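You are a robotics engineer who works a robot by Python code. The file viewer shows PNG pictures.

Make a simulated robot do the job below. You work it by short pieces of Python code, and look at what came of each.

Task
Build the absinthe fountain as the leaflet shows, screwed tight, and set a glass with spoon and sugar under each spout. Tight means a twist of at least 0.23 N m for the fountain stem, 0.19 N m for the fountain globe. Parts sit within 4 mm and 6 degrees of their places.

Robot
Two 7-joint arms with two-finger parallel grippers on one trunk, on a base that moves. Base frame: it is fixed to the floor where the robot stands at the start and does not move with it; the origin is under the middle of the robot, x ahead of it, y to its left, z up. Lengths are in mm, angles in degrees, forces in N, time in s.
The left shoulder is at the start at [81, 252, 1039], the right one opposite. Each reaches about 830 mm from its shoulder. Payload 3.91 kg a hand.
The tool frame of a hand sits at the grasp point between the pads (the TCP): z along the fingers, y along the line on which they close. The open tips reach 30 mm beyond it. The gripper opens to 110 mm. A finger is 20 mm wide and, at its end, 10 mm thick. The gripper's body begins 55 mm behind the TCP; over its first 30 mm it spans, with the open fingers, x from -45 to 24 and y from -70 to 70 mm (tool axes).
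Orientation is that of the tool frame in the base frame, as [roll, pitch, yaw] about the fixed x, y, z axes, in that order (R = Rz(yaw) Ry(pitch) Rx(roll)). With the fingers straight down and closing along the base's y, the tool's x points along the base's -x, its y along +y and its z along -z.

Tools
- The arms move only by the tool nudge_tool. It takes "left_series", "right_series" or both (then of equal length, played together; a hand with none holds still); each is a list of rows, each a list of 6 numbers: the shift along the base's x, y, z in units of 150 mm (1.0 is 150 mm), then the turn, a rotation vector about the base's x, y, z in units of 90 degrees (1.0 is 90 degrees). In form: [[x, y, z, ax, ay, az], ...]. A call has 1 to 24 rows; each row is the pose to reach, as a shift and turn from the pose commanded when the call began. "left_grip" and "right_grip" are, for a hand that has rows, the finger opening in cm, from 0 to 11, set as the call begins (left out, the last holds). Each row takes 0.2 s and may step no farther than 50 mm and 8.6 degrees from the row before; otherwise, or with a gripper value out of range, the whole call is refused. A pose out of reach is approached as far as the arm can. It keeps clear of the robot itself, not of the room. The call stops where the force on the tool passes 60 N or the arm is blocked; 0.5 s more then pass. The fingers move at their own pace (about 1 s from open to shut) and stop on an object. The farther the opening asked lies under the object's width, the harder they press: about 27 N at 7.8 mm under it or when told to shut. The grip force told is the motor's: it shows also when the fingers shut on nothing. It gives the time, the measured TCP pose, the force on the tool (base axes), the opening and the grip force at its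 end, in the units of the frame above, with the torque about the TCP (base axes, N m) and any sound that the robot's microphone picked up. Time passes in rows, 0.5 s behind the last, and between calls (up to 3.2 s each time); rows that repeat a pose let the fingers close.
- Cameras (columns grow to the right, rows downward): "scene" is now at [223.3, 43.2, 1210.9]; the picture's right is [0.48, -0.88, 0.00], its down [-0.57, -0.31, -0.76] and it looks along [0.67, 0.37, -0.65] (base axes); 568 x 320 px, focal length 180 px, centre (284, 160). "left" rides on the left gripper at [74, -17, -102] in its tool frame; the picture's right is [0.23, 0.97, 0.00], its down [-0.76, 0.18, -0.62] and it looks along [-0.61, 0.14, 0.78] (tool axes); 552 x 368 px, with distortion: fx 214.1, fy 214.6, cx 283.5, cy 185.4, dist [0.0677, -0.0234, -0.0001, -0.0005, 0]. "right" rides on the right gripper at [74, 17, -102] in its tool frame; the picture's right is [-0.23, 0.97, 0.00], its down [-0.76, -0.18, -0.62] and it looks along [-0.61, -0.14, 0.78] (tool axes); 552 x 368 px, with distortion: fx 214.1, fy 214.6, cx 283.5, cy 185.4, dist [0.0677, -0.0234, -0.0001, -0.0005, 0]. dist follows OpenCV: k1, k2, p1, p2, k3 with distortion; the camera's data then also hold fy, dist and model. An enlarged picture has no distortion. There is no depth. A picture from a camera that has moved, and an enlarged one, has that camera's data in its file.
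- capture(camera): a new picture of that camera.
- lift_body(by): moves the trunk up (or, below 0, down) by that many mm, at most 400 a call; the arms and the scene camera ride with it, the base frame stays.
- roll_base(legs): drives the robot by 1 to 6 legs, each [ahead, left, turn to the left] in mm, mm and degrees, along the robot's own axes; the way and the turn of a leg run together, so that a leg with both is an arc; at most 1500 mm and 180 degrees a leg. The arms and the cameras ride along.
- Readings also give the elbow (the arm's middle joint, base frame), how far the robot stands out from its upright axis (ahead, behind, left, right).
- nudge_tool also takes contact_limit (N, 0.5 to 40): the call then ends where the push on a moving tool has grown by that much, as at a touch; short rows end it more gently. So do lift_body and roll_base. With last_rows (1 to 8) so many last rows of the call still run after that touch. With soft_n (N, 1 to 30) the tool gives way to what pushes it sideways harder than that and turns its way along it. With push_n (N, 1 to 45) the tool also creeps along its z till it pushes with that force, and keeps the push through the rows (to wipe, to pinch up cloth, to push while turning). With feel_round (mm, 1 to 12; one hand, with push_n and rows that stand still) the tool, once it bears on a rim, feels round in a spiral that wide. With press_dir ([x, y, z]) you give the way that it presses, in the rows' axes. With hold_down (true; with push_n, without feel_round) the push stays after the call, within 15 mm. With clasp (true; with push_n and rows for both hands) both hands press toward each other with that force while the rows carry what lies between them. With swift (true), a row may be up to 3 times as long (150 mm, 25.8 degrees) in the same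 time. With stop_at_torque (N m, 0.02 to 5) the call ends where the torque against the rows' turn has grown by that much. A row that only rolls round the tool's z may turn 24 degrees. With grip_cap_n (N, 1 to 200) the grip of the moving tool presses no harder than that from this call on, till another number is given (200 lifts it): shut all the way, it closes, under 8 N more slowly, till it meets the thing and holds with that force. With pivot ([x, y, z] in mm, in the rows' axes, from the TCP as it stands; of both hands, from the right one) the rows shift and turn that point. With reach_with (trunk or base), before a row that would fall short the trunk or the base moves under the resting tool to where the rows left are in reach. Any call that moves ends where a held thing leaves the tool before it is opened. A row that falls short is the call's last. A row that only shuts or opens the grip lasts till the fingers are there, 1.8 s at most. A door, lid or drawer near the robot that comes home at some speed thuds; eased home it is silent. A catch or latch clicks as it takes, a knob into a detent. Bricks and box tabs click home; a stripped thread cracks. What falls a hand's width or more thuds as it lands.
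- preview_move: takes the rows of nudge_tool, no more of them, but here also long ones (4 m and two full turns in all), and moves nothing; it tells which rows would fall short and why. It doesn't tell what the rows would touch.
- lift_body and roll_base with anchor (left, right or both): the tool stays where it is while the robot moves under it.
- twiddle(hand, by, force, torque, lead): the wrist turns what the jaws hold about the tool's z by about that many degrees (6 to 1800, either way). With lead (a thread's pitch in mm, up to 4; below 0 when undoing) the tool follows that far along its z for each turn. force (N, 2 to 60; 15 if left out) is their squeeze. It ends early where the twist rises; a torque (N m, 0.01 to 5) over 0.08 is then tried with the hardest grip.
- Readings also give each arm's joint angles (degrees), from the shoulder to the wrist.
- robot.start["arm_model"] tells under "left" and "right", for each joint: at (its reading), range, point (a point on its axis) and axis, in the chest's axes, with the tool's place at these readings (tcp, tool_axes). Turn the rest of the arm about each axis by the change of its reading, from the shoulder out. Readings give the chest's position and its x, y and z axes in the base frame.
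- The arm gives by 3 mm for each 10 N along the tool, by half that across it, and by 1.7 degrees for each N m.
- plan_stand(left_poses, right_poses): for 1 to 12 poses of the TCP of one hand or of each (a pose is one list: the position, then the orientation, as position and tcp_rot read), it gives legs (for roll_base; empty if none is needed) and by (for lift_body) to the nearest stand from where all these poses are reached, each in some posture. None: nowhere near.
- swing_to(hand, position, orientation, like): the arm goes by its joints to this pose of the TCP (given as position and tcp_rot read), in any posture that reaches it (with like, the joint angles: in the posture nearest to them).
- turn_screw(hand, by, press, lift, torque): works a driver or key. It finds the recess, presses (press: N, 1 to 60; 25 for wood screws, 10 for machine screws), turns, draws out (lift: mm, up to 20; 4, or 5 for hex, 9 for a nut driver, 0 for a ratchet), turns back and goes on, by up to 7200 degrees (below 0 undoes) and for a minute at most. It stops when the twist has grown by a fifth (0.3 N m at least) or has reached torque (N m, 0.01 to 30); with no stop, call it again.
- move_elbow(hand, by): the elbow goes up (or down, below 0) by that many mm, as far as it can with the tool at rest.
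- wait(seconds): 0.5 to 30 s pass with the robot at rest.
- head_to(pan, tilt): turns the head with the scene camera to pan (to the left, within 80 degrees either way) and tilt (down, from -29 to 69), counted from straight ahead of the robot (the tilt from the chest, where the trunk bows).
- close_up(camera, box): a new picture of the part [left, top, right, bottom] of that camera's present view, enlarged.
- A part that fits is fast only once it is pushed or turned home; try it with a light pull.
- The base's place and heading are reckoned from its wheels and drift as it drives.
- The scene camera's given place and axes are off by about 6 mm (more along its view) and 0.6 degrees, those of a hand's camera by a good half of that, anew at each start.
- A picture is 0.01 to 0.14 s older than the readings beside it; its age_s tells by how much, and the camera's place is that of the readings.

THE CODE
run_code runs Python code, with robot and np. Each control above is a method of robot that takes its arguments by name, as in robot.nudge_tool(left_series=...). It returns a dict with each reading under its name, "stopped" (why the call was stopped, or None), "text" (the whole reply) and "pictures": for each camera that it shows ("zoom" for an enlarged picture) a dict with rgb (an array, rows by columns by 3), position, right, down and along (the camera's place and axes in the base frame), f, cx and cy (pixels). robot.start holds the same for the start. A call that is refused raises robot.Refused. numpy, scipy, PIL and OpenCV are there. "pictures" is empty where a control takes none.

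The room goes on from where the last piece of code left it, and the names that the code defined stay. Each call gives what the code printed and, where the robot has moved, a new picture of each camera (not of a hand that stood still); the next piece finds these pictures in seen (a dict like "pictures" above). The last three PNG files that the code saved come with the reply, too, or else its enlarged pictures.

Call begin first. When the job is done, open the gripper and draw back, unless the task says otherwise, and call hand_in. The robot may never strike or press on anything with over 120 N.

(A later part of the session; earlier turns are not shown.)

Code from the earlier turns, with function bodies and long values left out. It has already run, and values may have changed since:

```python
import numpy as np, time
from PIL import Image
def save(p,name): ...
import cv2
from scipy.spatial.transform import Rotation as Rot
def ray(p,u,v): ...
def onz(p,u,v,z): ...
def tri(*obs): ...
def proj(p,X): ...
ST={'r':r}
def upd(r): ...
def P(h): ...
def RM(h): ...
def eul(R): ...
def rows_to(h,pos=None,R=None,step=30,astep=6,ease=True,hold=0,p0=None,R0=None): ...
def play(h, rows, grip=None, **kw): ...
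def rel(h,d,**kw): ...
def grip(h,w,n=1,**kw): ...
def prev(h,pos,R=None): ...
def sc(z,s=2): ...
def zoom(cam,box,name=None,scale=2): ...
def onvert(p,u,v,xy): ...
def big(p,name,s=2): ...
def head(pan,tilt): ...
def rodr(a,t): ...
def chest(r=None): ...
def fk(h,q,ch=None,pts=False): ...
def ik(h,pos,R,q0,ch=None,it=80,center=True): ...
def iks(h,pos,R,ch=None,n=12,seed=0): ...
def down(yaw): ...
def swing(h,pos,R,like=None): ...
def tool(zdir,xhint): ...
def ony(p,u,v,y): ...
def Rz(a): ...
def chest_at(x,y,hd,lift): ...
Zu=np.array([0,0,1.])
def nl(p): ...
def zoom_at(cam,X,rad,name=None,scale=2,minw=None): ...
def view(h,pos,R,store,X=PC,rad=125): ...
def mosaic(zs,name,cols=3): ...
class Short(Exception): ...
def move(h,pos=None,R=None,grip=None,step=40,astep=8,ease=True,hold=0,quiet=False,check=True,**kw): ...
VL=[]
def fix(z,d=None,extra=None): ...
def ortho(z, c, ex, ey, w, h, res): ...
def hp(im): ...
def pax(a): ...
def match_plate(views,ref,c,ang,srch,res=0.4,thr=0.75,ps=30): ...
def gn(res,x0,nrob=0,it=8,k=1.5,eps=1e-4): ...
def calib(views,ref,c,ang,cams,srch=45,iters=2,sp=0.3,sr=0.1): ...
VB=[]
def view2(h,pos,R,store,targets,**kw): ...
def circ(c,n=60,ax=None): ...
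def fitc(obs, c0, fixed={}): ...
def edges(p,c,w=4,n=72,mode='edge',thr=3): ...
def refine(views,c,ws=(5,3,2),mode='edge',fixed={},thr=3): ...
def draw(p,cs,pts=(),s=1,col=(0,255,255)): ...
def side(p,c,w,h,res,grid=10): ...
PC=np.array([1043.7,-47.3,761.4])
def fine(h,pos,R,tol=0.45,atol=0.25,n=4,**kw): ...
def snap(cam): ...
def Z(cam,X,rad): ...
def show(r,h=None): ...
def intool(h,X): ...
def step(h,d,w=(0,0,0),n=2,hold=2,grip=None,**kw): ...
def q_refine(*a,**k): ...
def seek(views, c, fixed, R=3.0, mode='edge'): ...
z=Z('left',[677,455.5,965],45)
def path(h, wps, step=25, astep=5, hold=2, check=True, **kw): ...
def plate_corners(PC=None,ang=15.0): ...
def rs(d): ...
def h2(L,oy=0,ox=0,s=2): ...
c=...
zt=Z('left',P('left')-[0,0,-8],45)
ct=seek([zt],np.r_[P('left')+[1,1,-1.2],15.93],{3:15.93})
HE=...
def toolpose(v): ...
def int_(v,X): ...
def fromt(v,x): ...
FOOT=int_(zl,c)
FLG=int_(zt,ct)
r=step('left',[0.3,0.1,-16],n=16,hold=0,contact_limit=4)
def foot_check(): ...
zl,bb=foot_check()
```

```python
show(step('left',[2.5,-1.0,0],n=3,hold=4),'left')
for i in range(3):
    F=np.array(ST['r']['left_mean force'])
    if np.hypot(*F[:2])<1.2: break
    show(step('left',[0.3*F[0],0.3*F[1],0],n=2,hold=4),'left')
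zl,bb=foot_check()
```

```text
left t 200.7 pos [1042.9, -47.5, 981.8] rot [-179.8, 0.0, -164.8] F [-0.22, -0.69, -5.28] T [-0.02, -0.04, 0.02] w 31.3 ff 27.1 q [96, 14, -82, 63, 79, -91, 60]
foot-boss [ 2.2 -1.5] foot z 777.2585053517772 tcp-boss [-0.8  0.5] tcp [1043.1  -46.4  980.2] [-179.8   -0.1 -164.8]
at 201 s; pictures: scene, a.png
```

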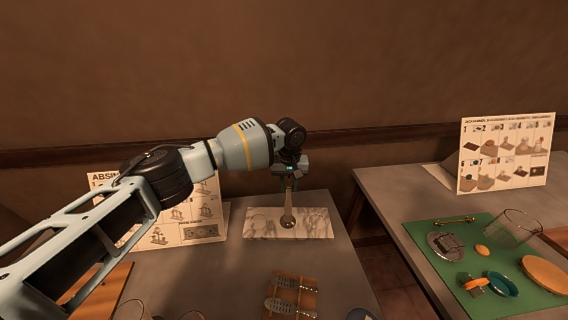

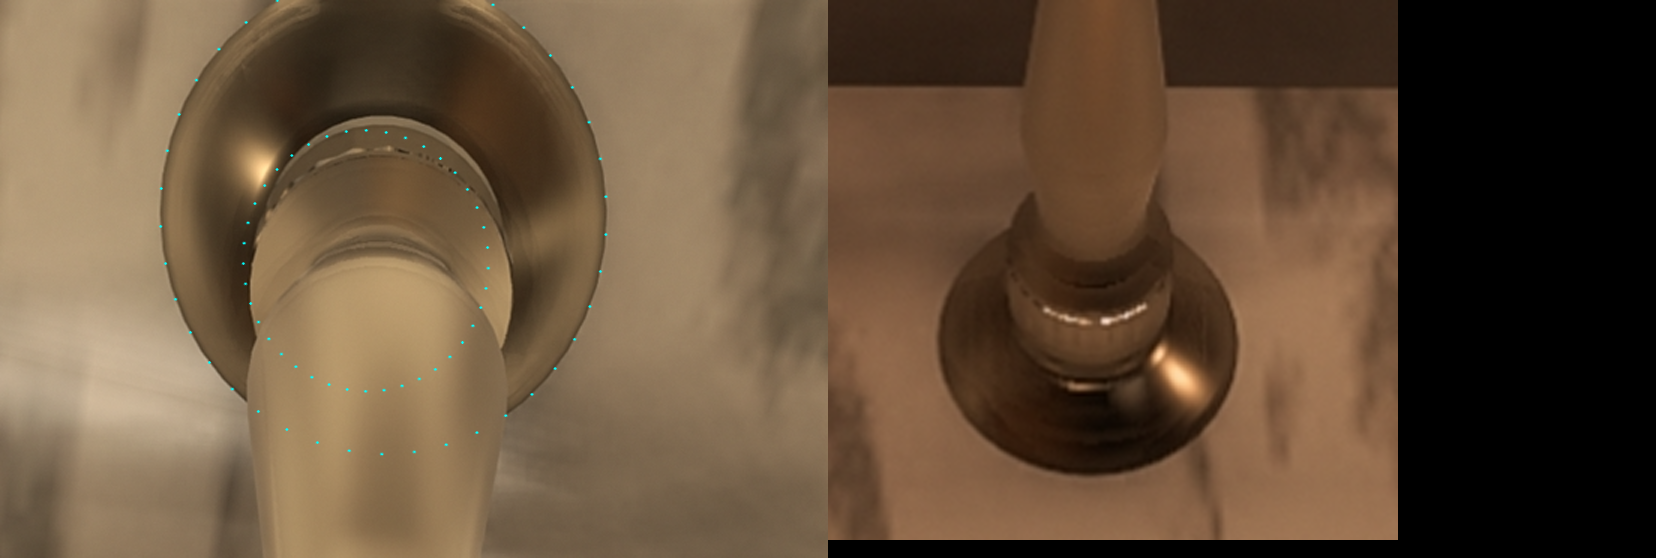

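```python
show(step('left',[0,0,-2],n=2,hold=4),'left')
r=upd(robot.twiddle(hand='left',by=360,force=20,torque=0.33,lead=1.25)); show(r,'left')
zl,bb=foot_check()
```

```text
left t 202.0 pos [1042.9, -47.5, 981.8] rot [-179.8, 0.0, -164.8] F [-0.68, 0.28, -0.61] T [-0.03, 0.0, -0.01] w 31.3 ff 26.8 q [96, 14, -82, 63, 79, -91, 60]
left t 219.3 pos [1042.3, -48.0, 980.2] rot [-179.7, 0.3, 15.3] F [-0.18, 0.15, 0.1] T [-0.04, 0.02, 0.02] w 48.2 ff 0.0 q [90, 12, -69, 62, 68, -98, -122]
  STOP: None {'fingers rolled': 360.0, 'strokes': 3}
foot-boss [-4.1  1.4] foot z 775.7167488810396 tcp-boss [-0.1 -0.5] tcp [1044.1  -47.8  978.7] [-179.7    0.2   15.2]
at 219 s; pictures: scene, left, a.png
```

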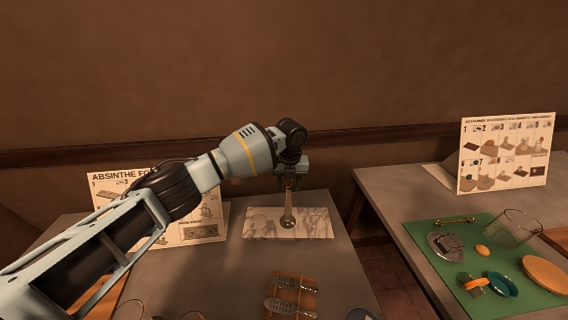

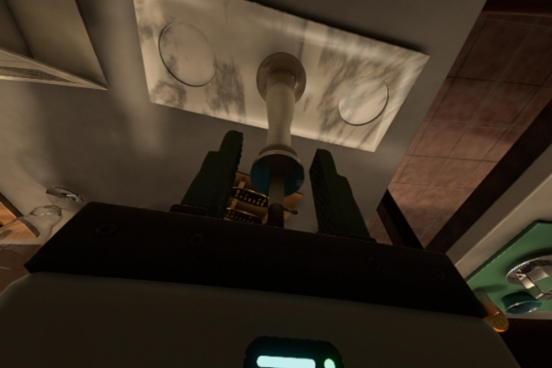

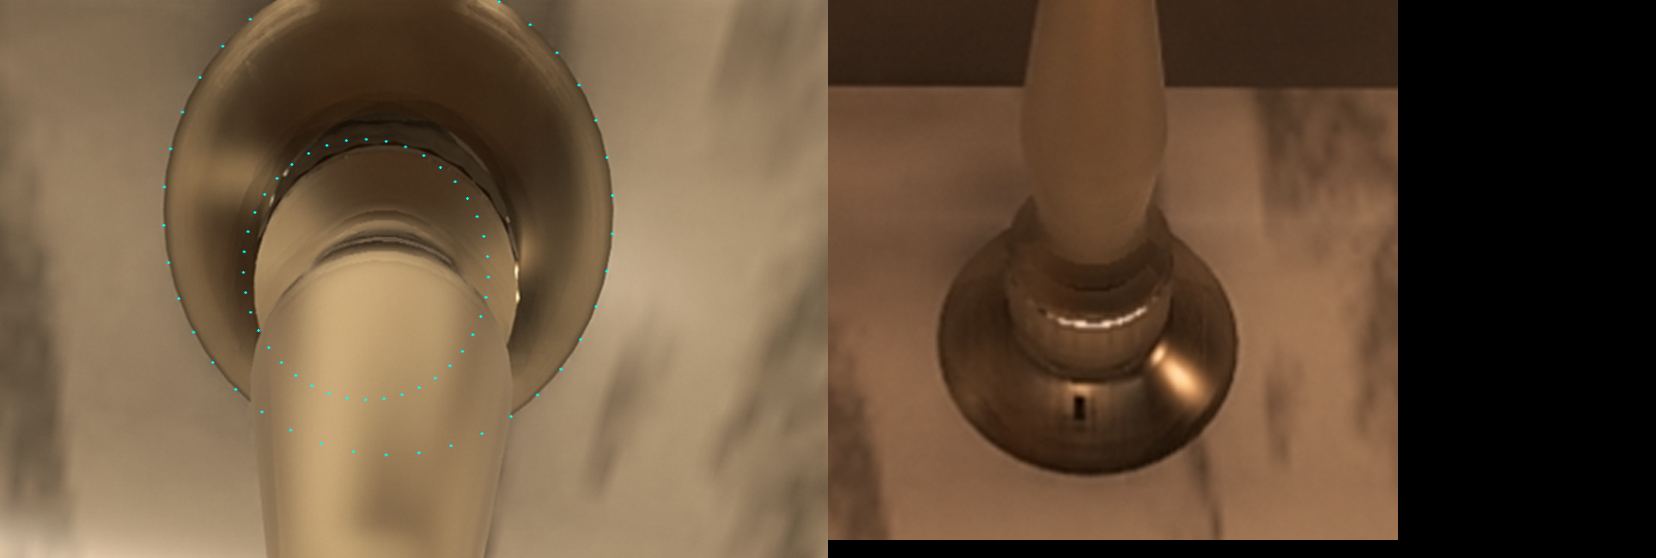

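```python
r=upd(robot.twiddle(hand='left',by=1440,force=20,torque=0.33,lead=1.25)); print(r['text'][:1500])
zl,bb=foot_check()
```

```text
t: 293.6
left_position: [1042.2, -46.8, 976.3]
left_tcp_rot: [-179.6, 0.4, 25.0]
left_wrist_force: [0.0, 0.0, 0.2]
left_mean force: [-0.15, 0.0, 0.25]
left_ft_torque: [0.02, -0.02, -0.01]
left_grip_width: 48.1
left_finger_force: 0.0
left_joint angles: [82.1, 7.5, -53.4, 61.6, 52.5, -105.2, -116.9]
left_elbow: [790.3, 118.0, 1104.5]
right_position: [737.7, -466.6, 1264.7]
right_tcp_rot: [-179.8, -0.2, -164.7]
right_wrist_force: [0.5, 0.2, -0.3]
right_mean force: [-0.09, -0.19, -0.08]
right_ft_torque: [-0.01, -0.02, -0.03]
right_grip_width: 110.1
right_finger_force: 0.1
right_joint angles: [16.3, 119.0, 37.5, 129.2, 136.1, -96.6, 39.8]
right_elbow: [547.6, -698.3, 1403.7]
trunk travel left (down, up): [-477.0, 37.0]
robot x, y, heading: [462.8, -170.3, 3.3]
stands out: [675.0, 280.0, 353.0, 613.0]
chest position: [476.8, -170.4, 1229.5]
chest axes: [[0.9606, 0.0535, -0.2729], [-0.0556, 0.9985, 0.0], [0.2724, 0.0152, 0.9621]]
head pan, tilt: [11.9, 38.1]
fingers rolled: 1070.0
strokes: 8
stopped: the twist at the wrist rose to the torque asked for
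foot-boss [-4.3  1.6] foot z 772.6708973336359 tcp-boss [ 0.4 -0. ] tcp [1044.1  -47.1  975.6] [-179.6    0.2   25. ]
at 294 s; pictures: scene, left, a.png
```

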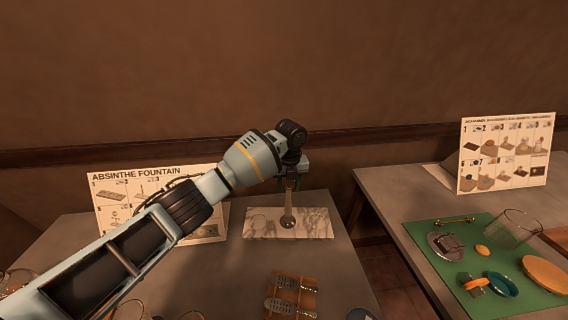

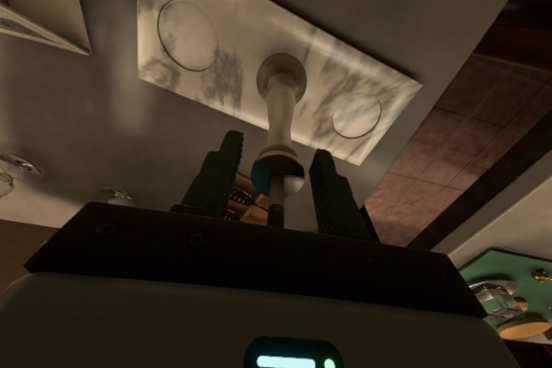

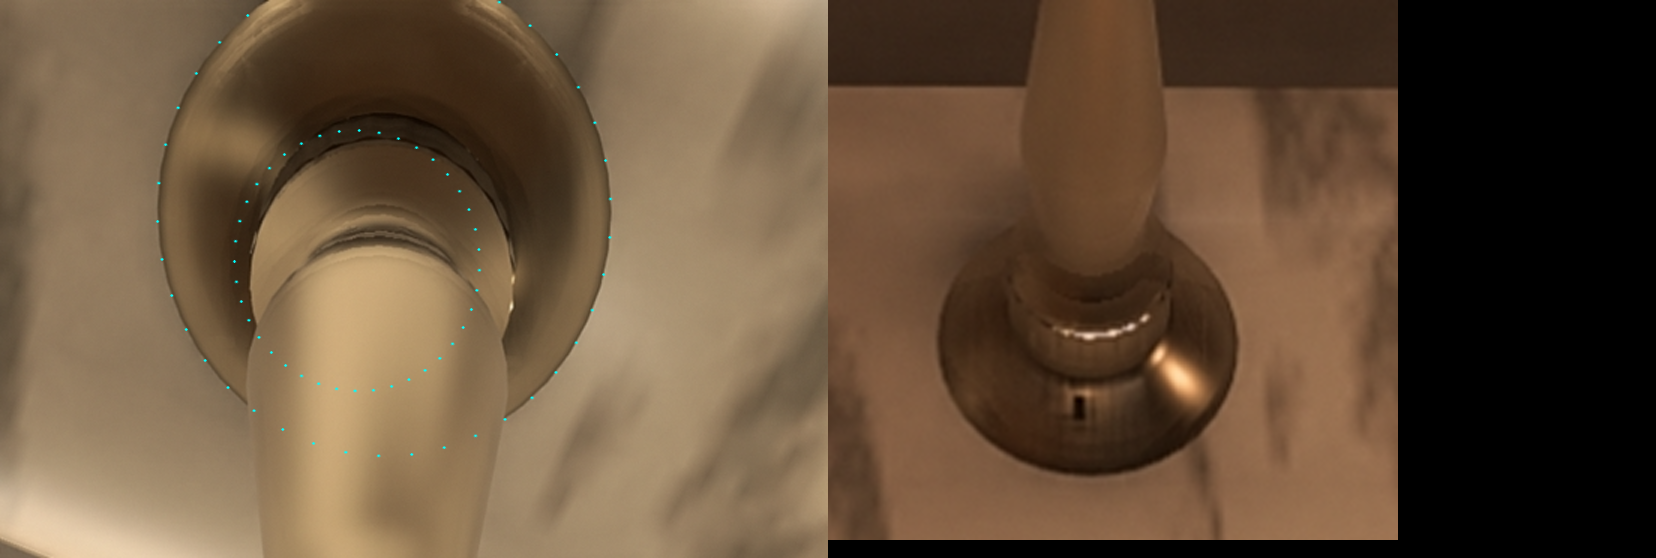

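```python
def tq(h,n=4):
    T=[];F=[]
    for i in range(n):
        r=upd(robot.wait(seconds=0.5)); T.append(r[h+'_ft_torque']);F.append(r[h+'_mean force'])
    return np.mean(T,0),np.mean(F,0)
r=upd(robot.move_elbow(hand='left',by=50)); show(r,'left')
np.set_printoptions(precision=2,suppress=True,linewidth=160)
T0,F0=tq('left'); print(T0,F0)
grip('left',0,n=2)
print(*tq('left'))
for i in range(10):
    step('left',[0,0,0],[0,0,-0.7],n=1,hold=1); T,F=tq('left',3); print(i,eul(RM('left')),T-T0,F)
    if abs(T[2]-T0[2])>0.29: break
```

```text
left t 294.6 pos [1043.8, -47.0, 976.4] rot [-179.6, 0.3, 25.0] F [-0.5, 0.2, 0.7] T [-0.01, 0.0, 0.01] w 48.1 ff 0.0 q [92, 12, -75, 62, 73, -94, -111]
[ 0.01  0.   -0.02] [ 0.07 -0.05 -0.04]
left t 297.4 pos [1043.6, -47.2, 975.6] rot [-179.7, 0.4, 25.0] F [0.07, 0.23, 0.15] T [-0.01, 0.01, -0.01] w 31.0 ff 27.1 q [92, 12, -75, 62, 73, -94, -111]
[-0. -0.  0.] [ 0.1  -0.52  0.14]
0 [-179.7    0.4   25. ] [-0.02 -0.01  0.29] [-0.17  0.    0.19]
1 [-179.6    0.2   24. ] [-0.02  0.01  0.41] [-0.4  -0.18  0.04]
at 303 s; pictures: scene, left
```

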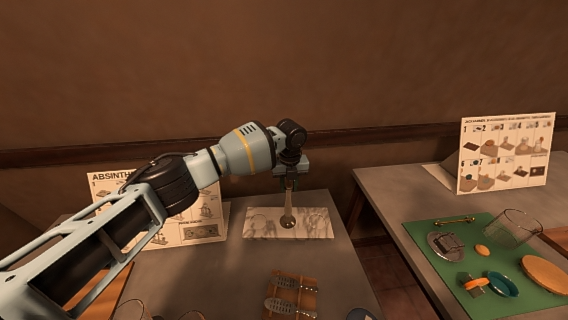

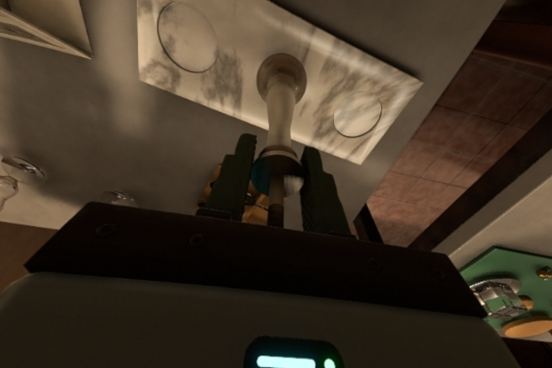

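```python
grip('left',70,n=2)
move('left',[1043.7,-47.2,1000],down(24),step=12,quiet=True)
move('left',[1043.7,-47.2,1062],down(24),step=15,quiet=True,hold=2)
zA=Z('left',[1043.7,-47.2,985],40)
move('left',[1043.7,-47.2,1062],down(110),quiet=True,hold=2)
zB=Z('left',[1043.7,-47.2,985],40)
move('left',[1020,-53,1062],down(195),hold=2)
zC=Z('left',[1043.7,-47.2,985],40); zP=Z('left',PC,125)
for z in (zA,zB,zC): 
    c=seek([z],[1043.7,-47.2,975.3,15.93],{3:15.93}); print(c)
F2=seek([zA,zB,zC],[1043.7,-47.2,975.3,15.93],{3:15.93}); print(F2)
mosaic([draw(z,[F2]) for z in (zA,zB,zC)]+[draw(zP,[],plate_corners())],'a.png',2)
```

```text
left t 304.4 pos [1043.6, -47.3, 975.6] rot [-179.6, 0.4, 23.6] F [0.15, -0.22, -0.03] T [0.02, -0.02, -0.03] w 70.0 ff 0.0 q [92, 12, -75, 62, 73, -94, -113]
left t 315.2 pos [1018.2, -51.9, 1060.4] rot [-179.9, 0.3, -165.2] F [-0.03, -0.38, -0.24] T [0.01, 0.01, 0.02] w 70.0 ff 0.1 q [96, 15, -68, 72, 75, -105, 65]
[1044.85  -47.42  976.21   15.93]
[1044.38  -46.9   974.9    15.93]
[1043.34  -46.87  974.64   15.93]
[1044.39  -47.23  974.57   15.93]
at 315 s; pictures: scene, left, a.png
```

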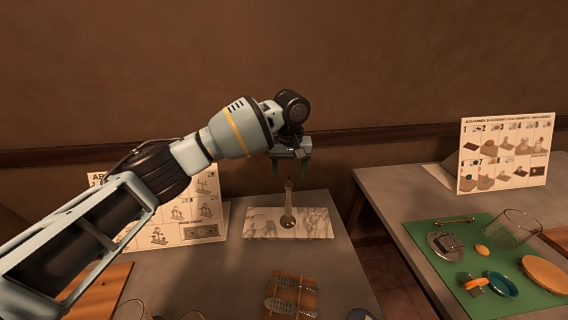

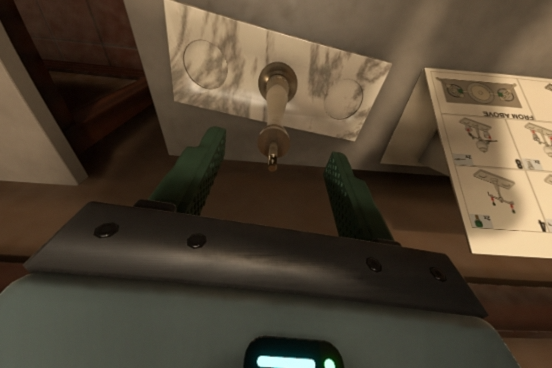

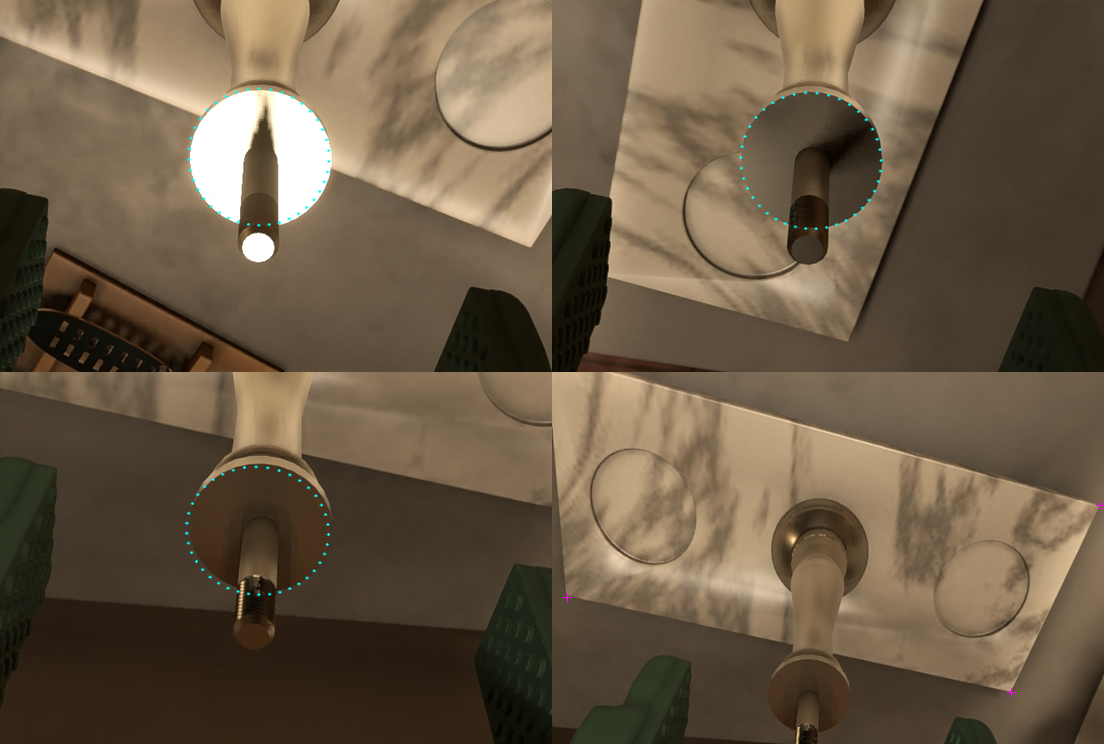

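```python
AX=np.array([1044.0,-47.1,975.0])
hub,e=tri((VB[0]['keys'],333,192),(VB[1]['hub'],273,88),(VB[2]['hub'],281,134),(VB[3]['hub'],278,122)); print(hub,e)
tR,e=tri((VB[0]['keys'],131,95),(VB[1]['hub'],137,38),(VB[2]['hub'],137,157),(VB[3]['hub'],267,245)); print(tR,e)
tL,e=tri((VB[0]['keys'],512,280),(VB[1]['hub'],387,133),(VB[2]['hub'],438,109)); print(tL,e)
vs=[VB[0]['keys'],VB[1]['keys'],VB[2]['hub'],VB[3]['globe']]
HUB=refine(vs,np.r_[hub,18.],ws=(5,3,2)); TR=refine(vs,np.r_[tR,10.],ws=(4,3,2)); TL=refine(vs[:3],np.r_[tL,10.],ws=(4,3,2))
print(np.linalg.norm(TR[:2]-TL[:2]),np.degrees(np.arctan2(*(TL-TR)[1::-1])))
g,e=fitc([(VB[0]['globe'],[(420,191),(481,250),(385,341),(305,256)]),(VB[1]['globe'],[(268,310),(453,285),(400,252),(300,346)]),(VB[2]['globe'],[(268,265),(350,190),(360,329),(300,312)]),(VB[3]['globe'],[(193,190),(398,165),(295,75),(295,267)])],[610,580,890,38]); print(g,e)
GL=refine([VB[i]['globe'] for i in range(4)],g,ws=(5,4,3),mode='dark')
d=(TL-TR)[:3]; d/=np.linalg.norm(d)
im,_=ortho(VB[1]['keys'],HUB[:3]-[0,0,25],-d,-Zu,280,110,0.2)
mosaic([draw(v,[HUB,TR,TL,GL]) for v in vs],'a.png',2); Image.fromarray(np.clip(im*1.6,0,255).astype(np.uint8)).save('b.png')
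```

```text
[507.02 490.64 809.73] [0.47, 1.31, 0.89, 0.4]
[550.86 405.67 811.4 ] [0.36, 1.49, 1.67, 0.26]
[463.79 575.64 810.4 ] [0.3, 1.53, 1.28]
circle [507.18 490.48 812.06  17.8 ] err 0.289 [64, 52, 63, 67]
circle [550.68 405.92 812.19  10.19] err 0.373 [65, 42, 57, 58]
circle [463.61 576.23 809.97  10.44] err 0.366 [70, 42, 65]
191.2751017438111 117.0764840058486
[582.39 596.73 904.31  38.83] 0.257860680152048
circle [582.79 596.82 904.24  38.29] err 0.345 [52, 52, 58, 71]
at 315 s; pictures: a.png, b.png
```

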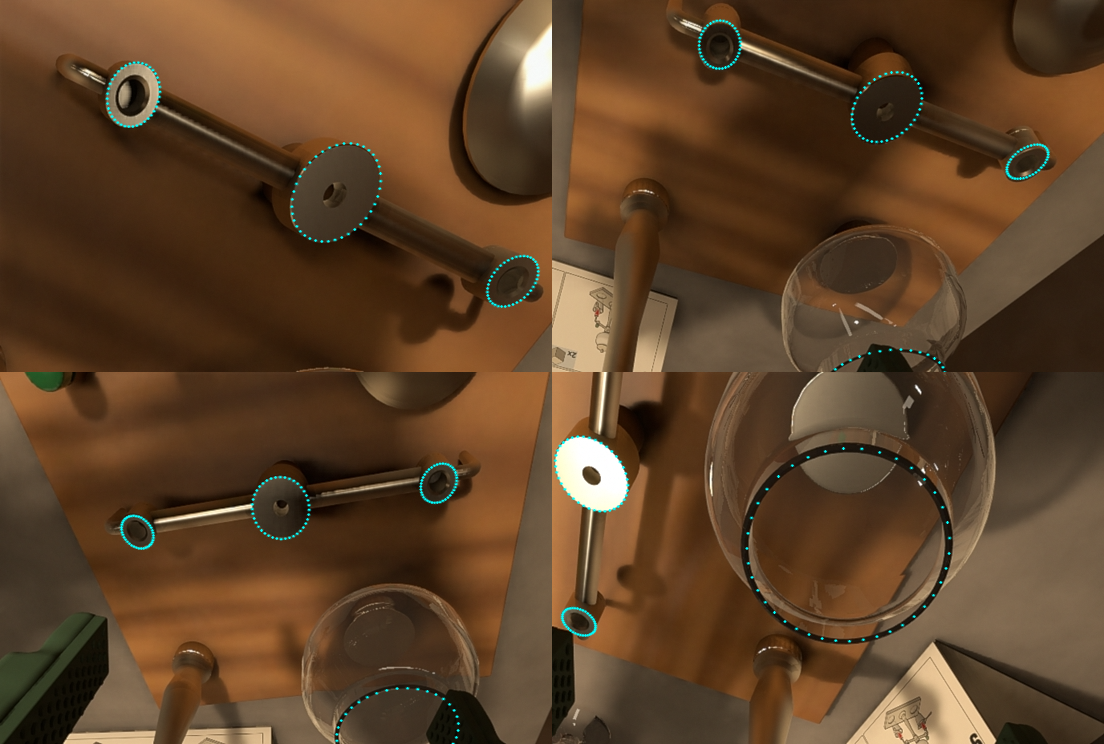

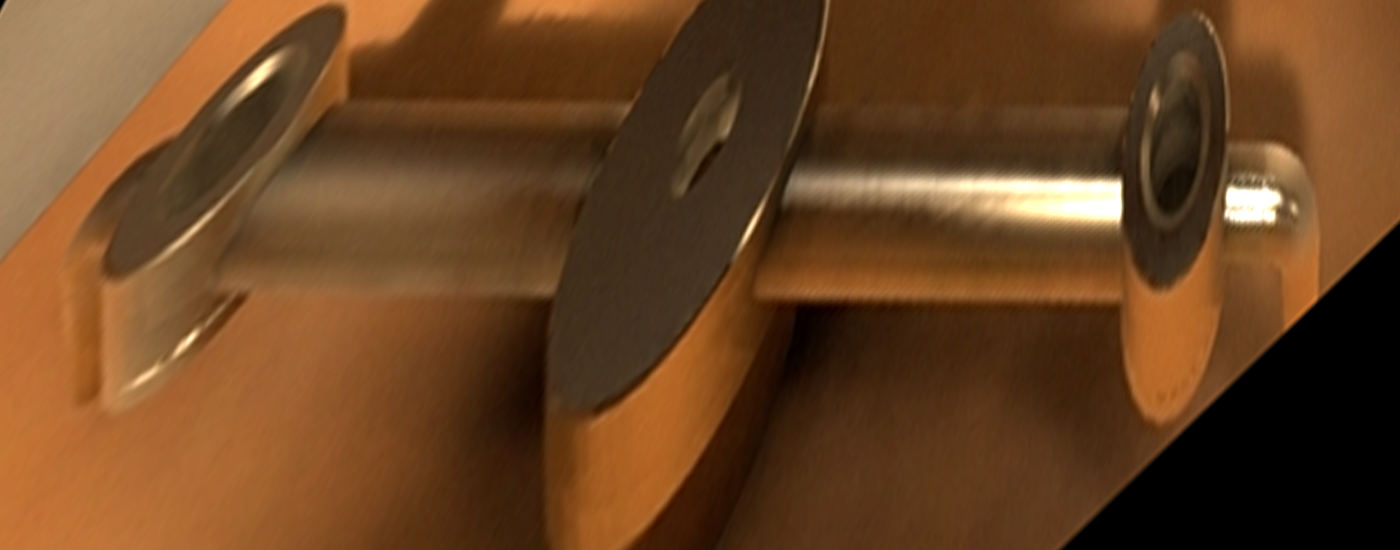

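```python
path('left',[([900,20,1080],down(190)),([780,200,1060],down(180)),([620,400,1020],down(150)),([520,480,980],down(100))],step=35,astep=7)
move('left',[507.2,490.5,930],down(92),grip=60,hold=2,step=20)
z1=Z('left',HUB[:3],60); c=seek([z1],HUB,{3:17.9}); print(c,int_(z1,c))
GLs=side(VB[1]['globe'],[582.8,596.8,840],160,180,0.3)
mosaic([draw(z1,[c],s=1.5),GLs],'a.png',2)
```

```text
left t 321.7 pos [522.3, 479.1, 981.6] rot [179.9, 0.0, 100.2] F [0.27, 0.39, -0.25] T [0.01, -0.02, 0.0] w 70.0 ff 0.1 q [92, 133, -96, 114, 92, -71, -104]
left t 323.2 pos [506.4, 490.7, 929.2] rot [-179.9, -0.4, 92.0] F [-0.52, 0.01, 0.14] T [0.03, -0.04, 0.0] w 60.0 ff 0.1 q [94, 131, -106, 109, 89, -64, -114]
[508.03 490.07 810.44  17.9 ] [ -2.14   1.09 119.09]
at 323 s; pictures: scene, left, a.png
```

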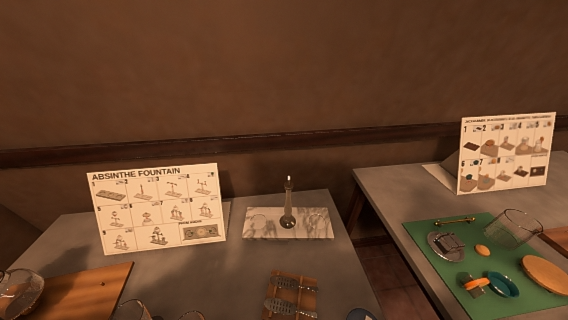

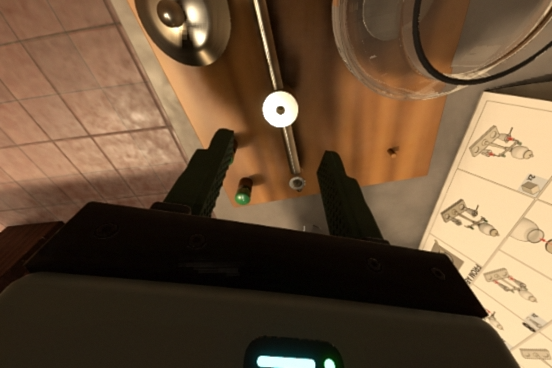

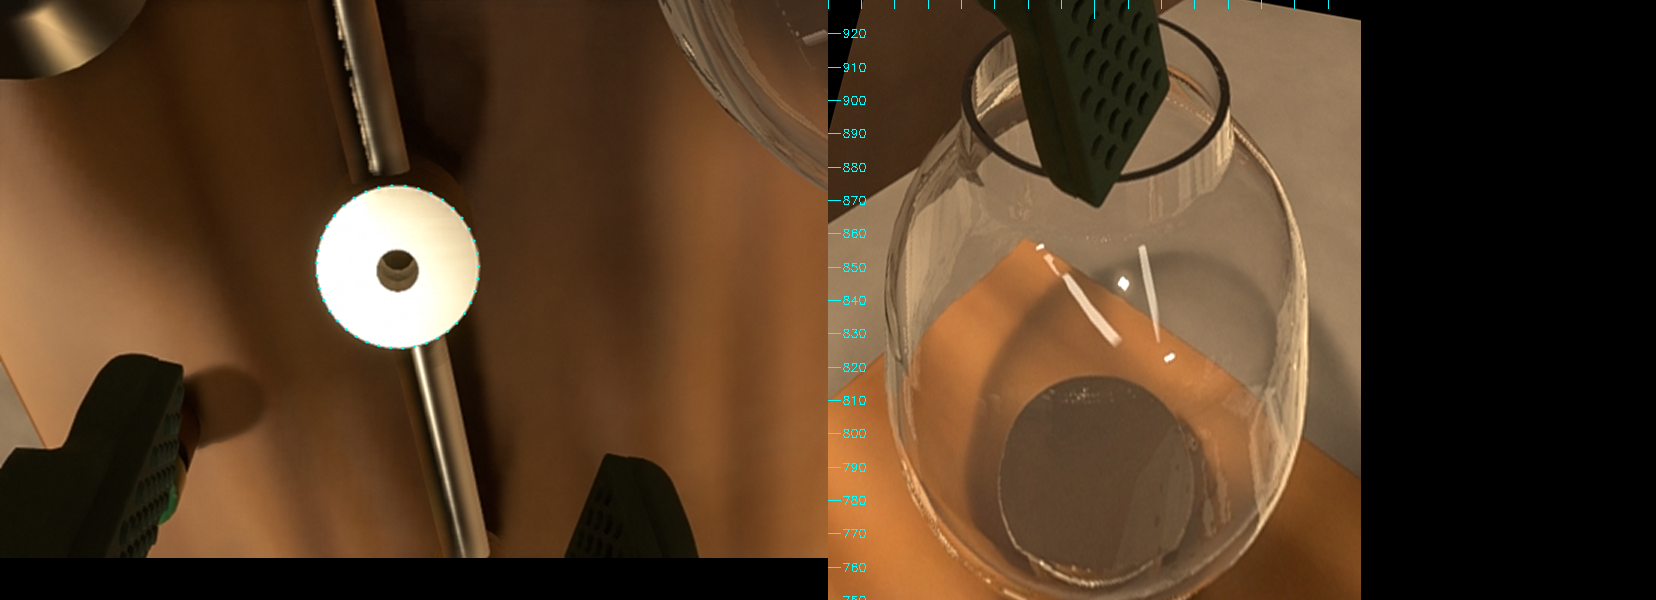

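```python
def servo_xy(h,c0,rad,fixed,target=(0,0),tol=0.4,n=3,mode='edge',Rs=3.0):
    c=np.array(c0,float)
    for i in range(n+1):
        z=Z(h,c[:3],rad); c=seek([z],c,fixed,R=Rs,mode=mode); t=int_(z,c); print('circle',c,'in tool',t)
        e=np.r_[t[:2]-np.array(target),0]
        if np.hypot(*e[:2])<tol or i==n: break
        step(h,RM(h).apply(e)*[1,1,0],n=2,hold=3)
    return z,c,t
move('left',[507.5,490.3,852],down(92),hold=2,step=15,contact_limit=6)
z1,c,t=servo_xy('left',np.r_[HUB[:2],811,17.9],40,{3:17.9},tol=0.8,n=1)
show(step('left',[0,0,-(t[2]-2)],n=8,hold=2,contact_limit=6),'left')
z1,c,t=servo_xy('left',c,45,{3:17.9})
mosaic([draw(z1,[c],s=2)],'a.png',1)
```

```text
left t 327.0 pos [508.6, 491.4, 851.4] rot [-179.9, 0.2, 91.9] F [0.27, 0.33, -0.62] T [0.0, 0.03, -0.02] w 60.0 ff 0.0 q [98, 124, -121, 102, 86, -53, -113]
circle [508.51 490.57 810.64  17.9 ] in tool [-0.73 -0.55 41.35]
circle [508.45 490.55 810.62  17.9 ] in tool [-0.78 -0.41 41.45]
left t 330.3 pos [506.0, 489.8, 812.5] rot [-180.0, 0.2, 91.9] F [-0.23, 0.24, -0.05] T [0.0, 0.02, 0.01] w 60.0 ff 0.0 q [101, 120, -130, 98, 85, -47, -112]
circle [508.2  490.29 810.83  17.9 ] in tool [-0.17 -0.12  0.94]
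at 330 s; pictures: scene, left, a.png
```

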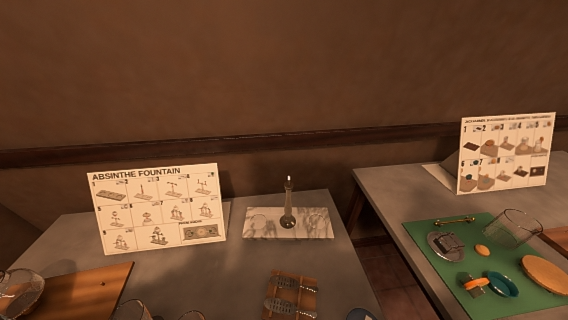

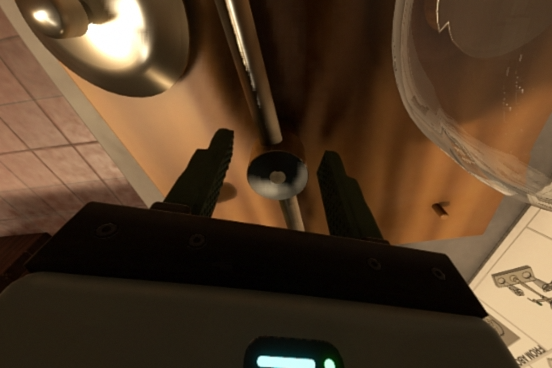

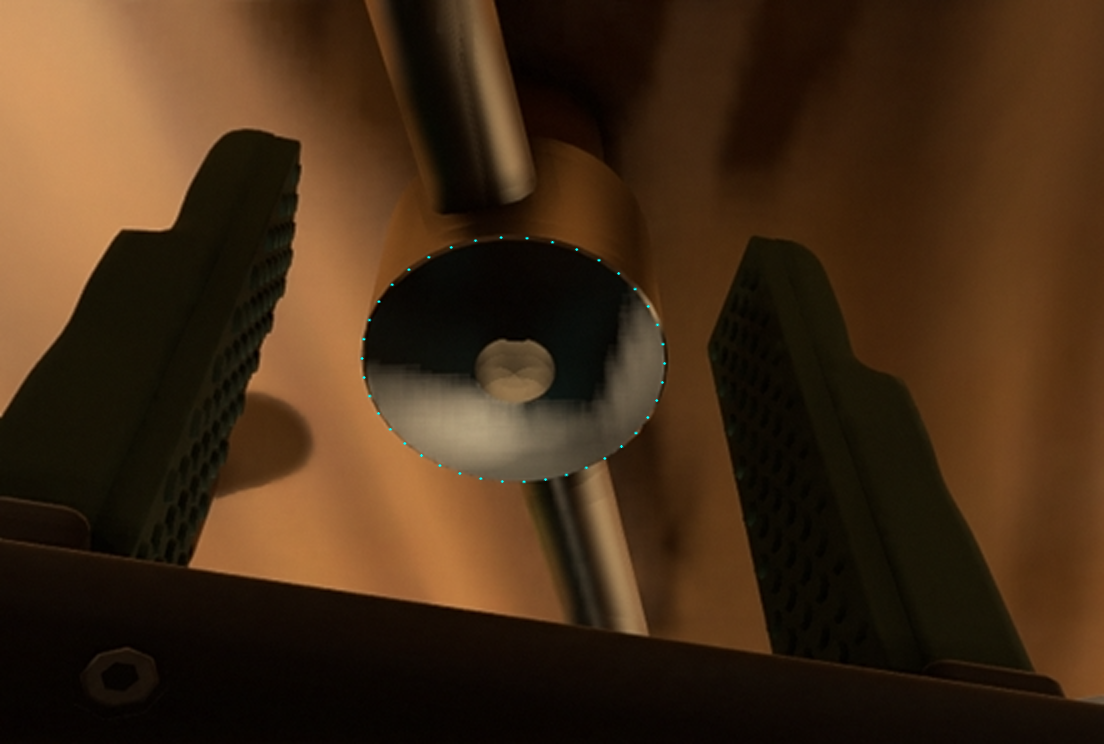

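```python
grip('left',44); grip('left',0,n=2)
show(step('left',[0,0,10],n=5,hold=3),'left')
show(step('left',[0,0,30],n=8,hold=3),'left')
move('left',P('left')+[0,0,140],down(92),step=25,hold=2)
z1=Z('left',P('left'),45); c=seek([z1],np.r_[fromt(z1,t),17.9],{3:17.9}); HUBt=int_(z1,c); print(HUBt)
full=snap('left')
mosaic([draw(z1,[c]),full],'a.png',2)
```

```text
left t 330.9 pos [505.9, 489.8, 812.5] rot [-179.9, 0.2, 91.9] F [0.19, 0.29, -0.05] T [-0.04, 0.01, 0.0] w 44.1 ff 0.0 q [101, 120, -130, 98, 85, -47, -112]
left t 331.7 pos [505.9, 489.8, 812.5] rot [-179.9, 0.2, 91.9] F [-0.06, 0.16, 0.19] T [0.0, 0.01, 0.01] w 35.6 ff 26.9 q [101, 120, -130, 98, 85, -47, -112]
left t 333.4 pos [507.1, 490.1, 824.0] rot [-179.9, 0.2, 91.9] F [-0.09, -0.17, -3.06] T [0.0, 0.04, -0.03] w 35.6 ff 26.6 q [100, 121, -127, 100, 86, -48, -112]
left t 335.7 pos [509.0, 490.4, 852.6] rot [-179.9, 0.2, 91.9] F [0.19, -0.38, -2.67] T [0.0, -0.01, 0.01] w 35.6 ff 26.5 q [98, 124, -121, 103, 86, -53, -113]
left t 338.0 pos [509.1, 489.3, 992.8] rot [-179.9, 0.2, 91.9] F [-0.24, 0.26, -3.07] T [-0.02, -0.01, 0.02] w 35.6 ff 27.0 q [91, 135, -94, 112, 94, -72, -116]
[-0.43  0.3   1.59]
at 338 s; pictures: scene, left, a.png
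```

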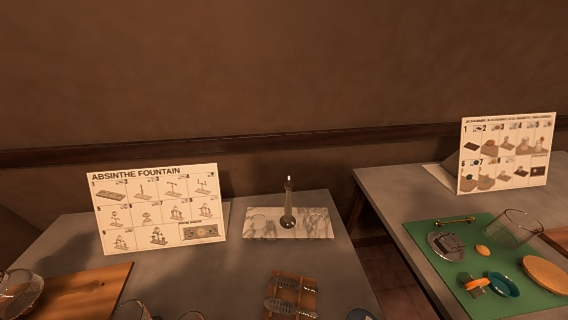

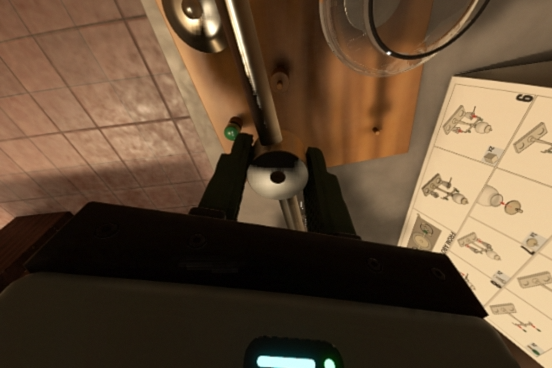

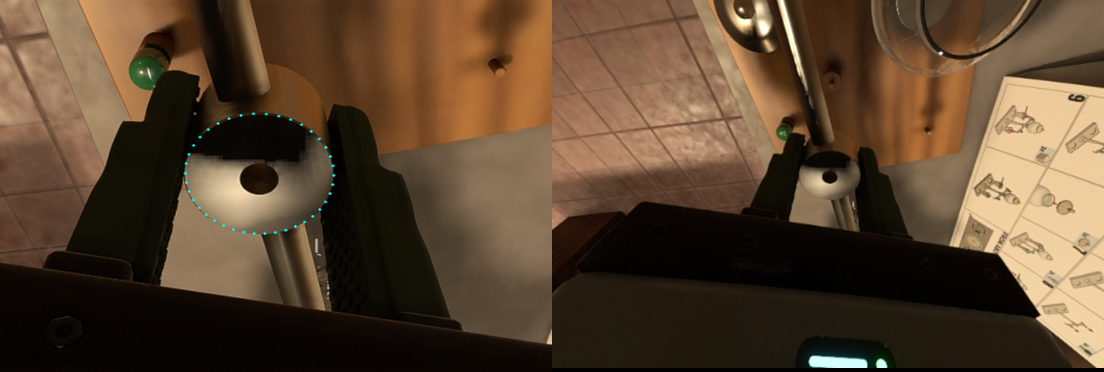

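```python
path('left',[([600,400,1060],down(90)),([770,180,1090],down(85))])
path('left',[([900,0,1095],down(80)),([1044,-47.1,1085],down(79.8))])
move('left',[1044,-47.1,1056],down(79.8),step=10,hold=3)
def hub_check():
    zl=Z('left',[1044,-47,1000],42); fl=seek([zl],np.r_[AX,15.93],{3:15.93,2:975.0}); hb=fromt(zl,HUBt+[0,0,26])
    zs=Z('scene',[1044,-47,1000],130)
    print('hub bottom',hb,'flange',fl,'diff',hb[:2]-fl[:2],eul(toolpose(zl)[1]))
    mosaic([draw(zl,[fl,np.r_[hb,17.9],np.r_[fl[:2],1016,3]],s=1.5),draw(zs,[],s=1.5)],'a.png',2); return hb,fl
hb,fl=hub_check()
```

```text
left t 342.5 pos [768.1, 179.8, 1090.3] rot [179.8, -0.2, 85.4] F [-0.13, -0.08, -2.9] T [-0.03, -0.02, 0.02] w 35.6 ff 26.5 q [88, 76, -58, 134, 96, -103, -40]
left t 346.6 pos [1044.9, -47.4, 1083.2] rot [-179.8, 0.0, 79.8] F [0.34, -0.28, -3.09] T [0.0, 0.0, 0.01] w 35.6 ff 27.0 q [106, 13, -80, 62, 85, -99, -55]
left t 348.3 pos [1042.7, -47.6, 1056.8] rot [-179.8, 0.0, 79.8] F [-0.06, 0.19, -2.85] T [-0.01, -0.03, -0.01] w 35.6 ff 27.2 q [103, 14, -80, 63, 84, -97, -54]
hub bottom [1042.94  -48.05 1029.98] flange [1042.73  -47.76  975.     15.93] diff [ 0.21 -0.29] [-179.89   -0.07   79.84]
at 348 s; pictures: scene, left, a.png
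```

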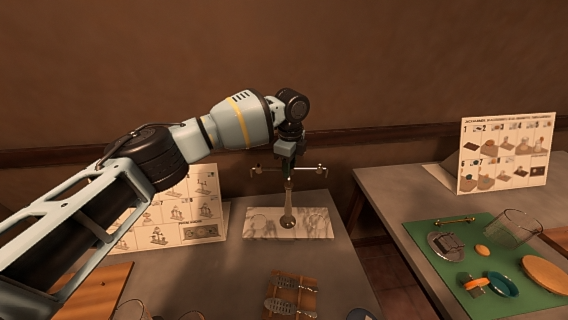

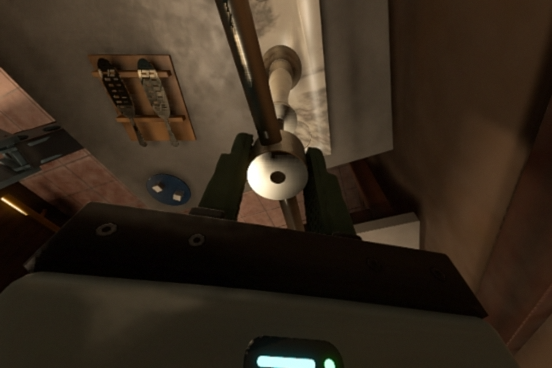

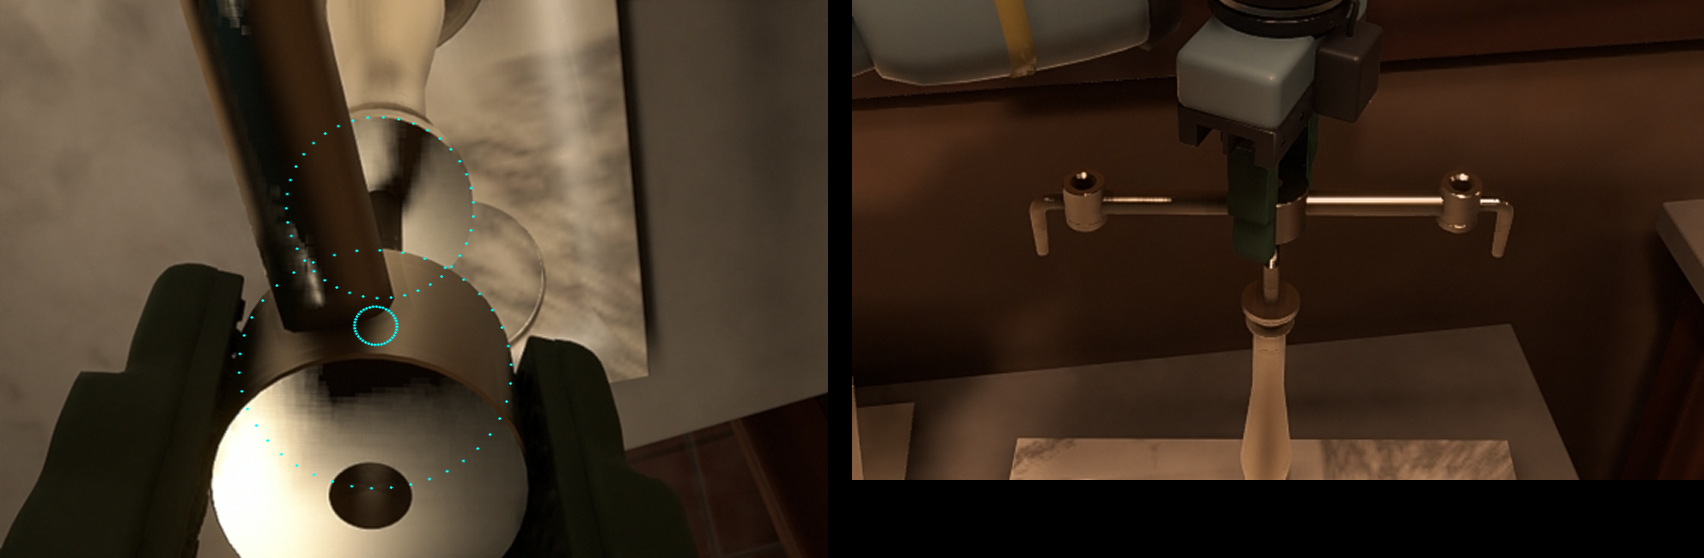

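```python
show(step('left',[-0.2,0.3,-10],n=4,hold=3),'left')
hb,fl=hub_check()
d=fl[:2]-hb[:2]
r=step('left',[d[0],d[1],-14],n=14,hold=2,contact_limit=4); show(r,'left')
hb,fl=hub_check()
```

```text
left t 349.8 pos [1043.1, -45.6, 1047.1] rot [-179.8, 0.0, 79.8] F [-0.32, -0.42, -2.81] T [-0.02, -0.02, 0.03] w 35.6 ff 27.1 q [103, 14, -82, 64, 85, -95, -54]
hub bottom [1044.48  -45.31 1019.88] flange [1043.76  -45.31  975.     15.93] diff [ 0.72 -0.01] [-179.96   -0.01   79.85]
left t 352.3 pos [1043.5, -47.2, 1040.2] rot [-179.8, 0.1, 79.8] F [-0.5, -1.9, -3.3] T [-0.07, 0.02, 0.0] w 35.6 ff 27.0 q [103, 14, -82, 64, 84, -95, -54]
  STOP: stopped in row 10 (left hand): the force on the tool changed by as much as was asked; the commanded pose now lies on the row's line, as far along as the tool got {'stopped in row 10 (left hand)': "the force on the tool changed by as much as was asked; the commanded pose now lies on the row's line, as far along as the tool got"}
hub bottom [1045.88  -48.4  1013.75] flange [1042.03  -45.5   975.     15.93] diff [ 3.85 -2.9 ] [-179.98    0.11   79.85]
at 352 s; pictures: scene, left, a.png
```

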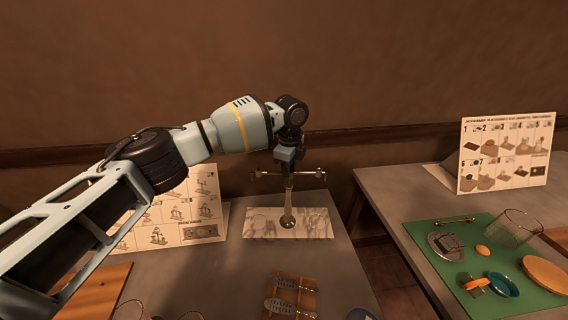

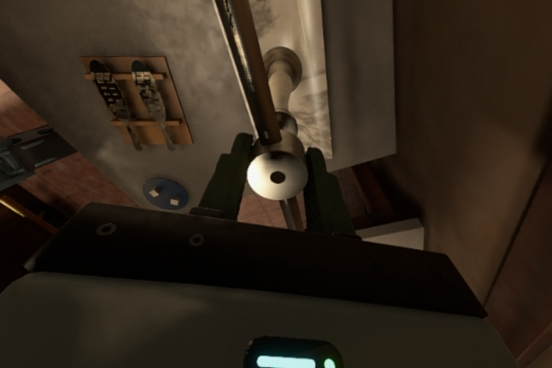

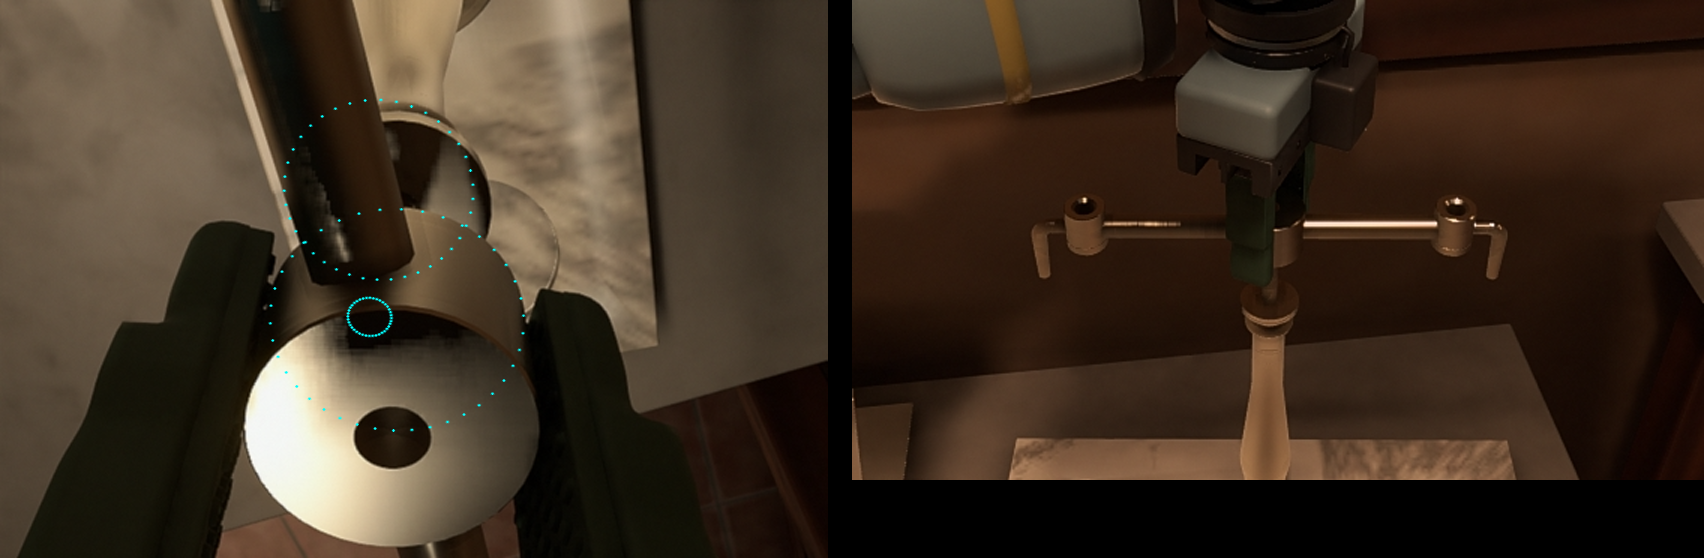

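```python
show(step('left',[-0.1,-0.5,0],n=1,hold=3),'left')
r=step('left',[0,0,-20],n=14,hold=3,contact_limit=6); show(r,'left')
zs=Z('scene',[1044,-47,1000],130); zl=Z('left',[1044,-47,1000],42)
mosaic([draw(zl,[],s=1.5),draw(zs,[],s=1.5)],'a.png',2)
```

```text
left t 353.2 pos [1043.6, -47.3, 1040.2] rot [-179.8, 0.0, 79.8] F [-0.25, -1.27, -3.27] T [-0.08, -0.01, -0.01] w 35.6 ff 26.9 q [103, 14, -82, 64, 84, -95, -54]
left t 356.8 pos [1043.4, -46.8, 1021.5] rot [-179.8, 0.1, 79.8] F [-0.11, -2.48, -2.81] T [-0.03, -0.03, 0.0] w 35.6 ff 27.2 q [101, 14, -83, 64, 83, -93, -54]
at 357 s; pictures: scene, left, a.png
```

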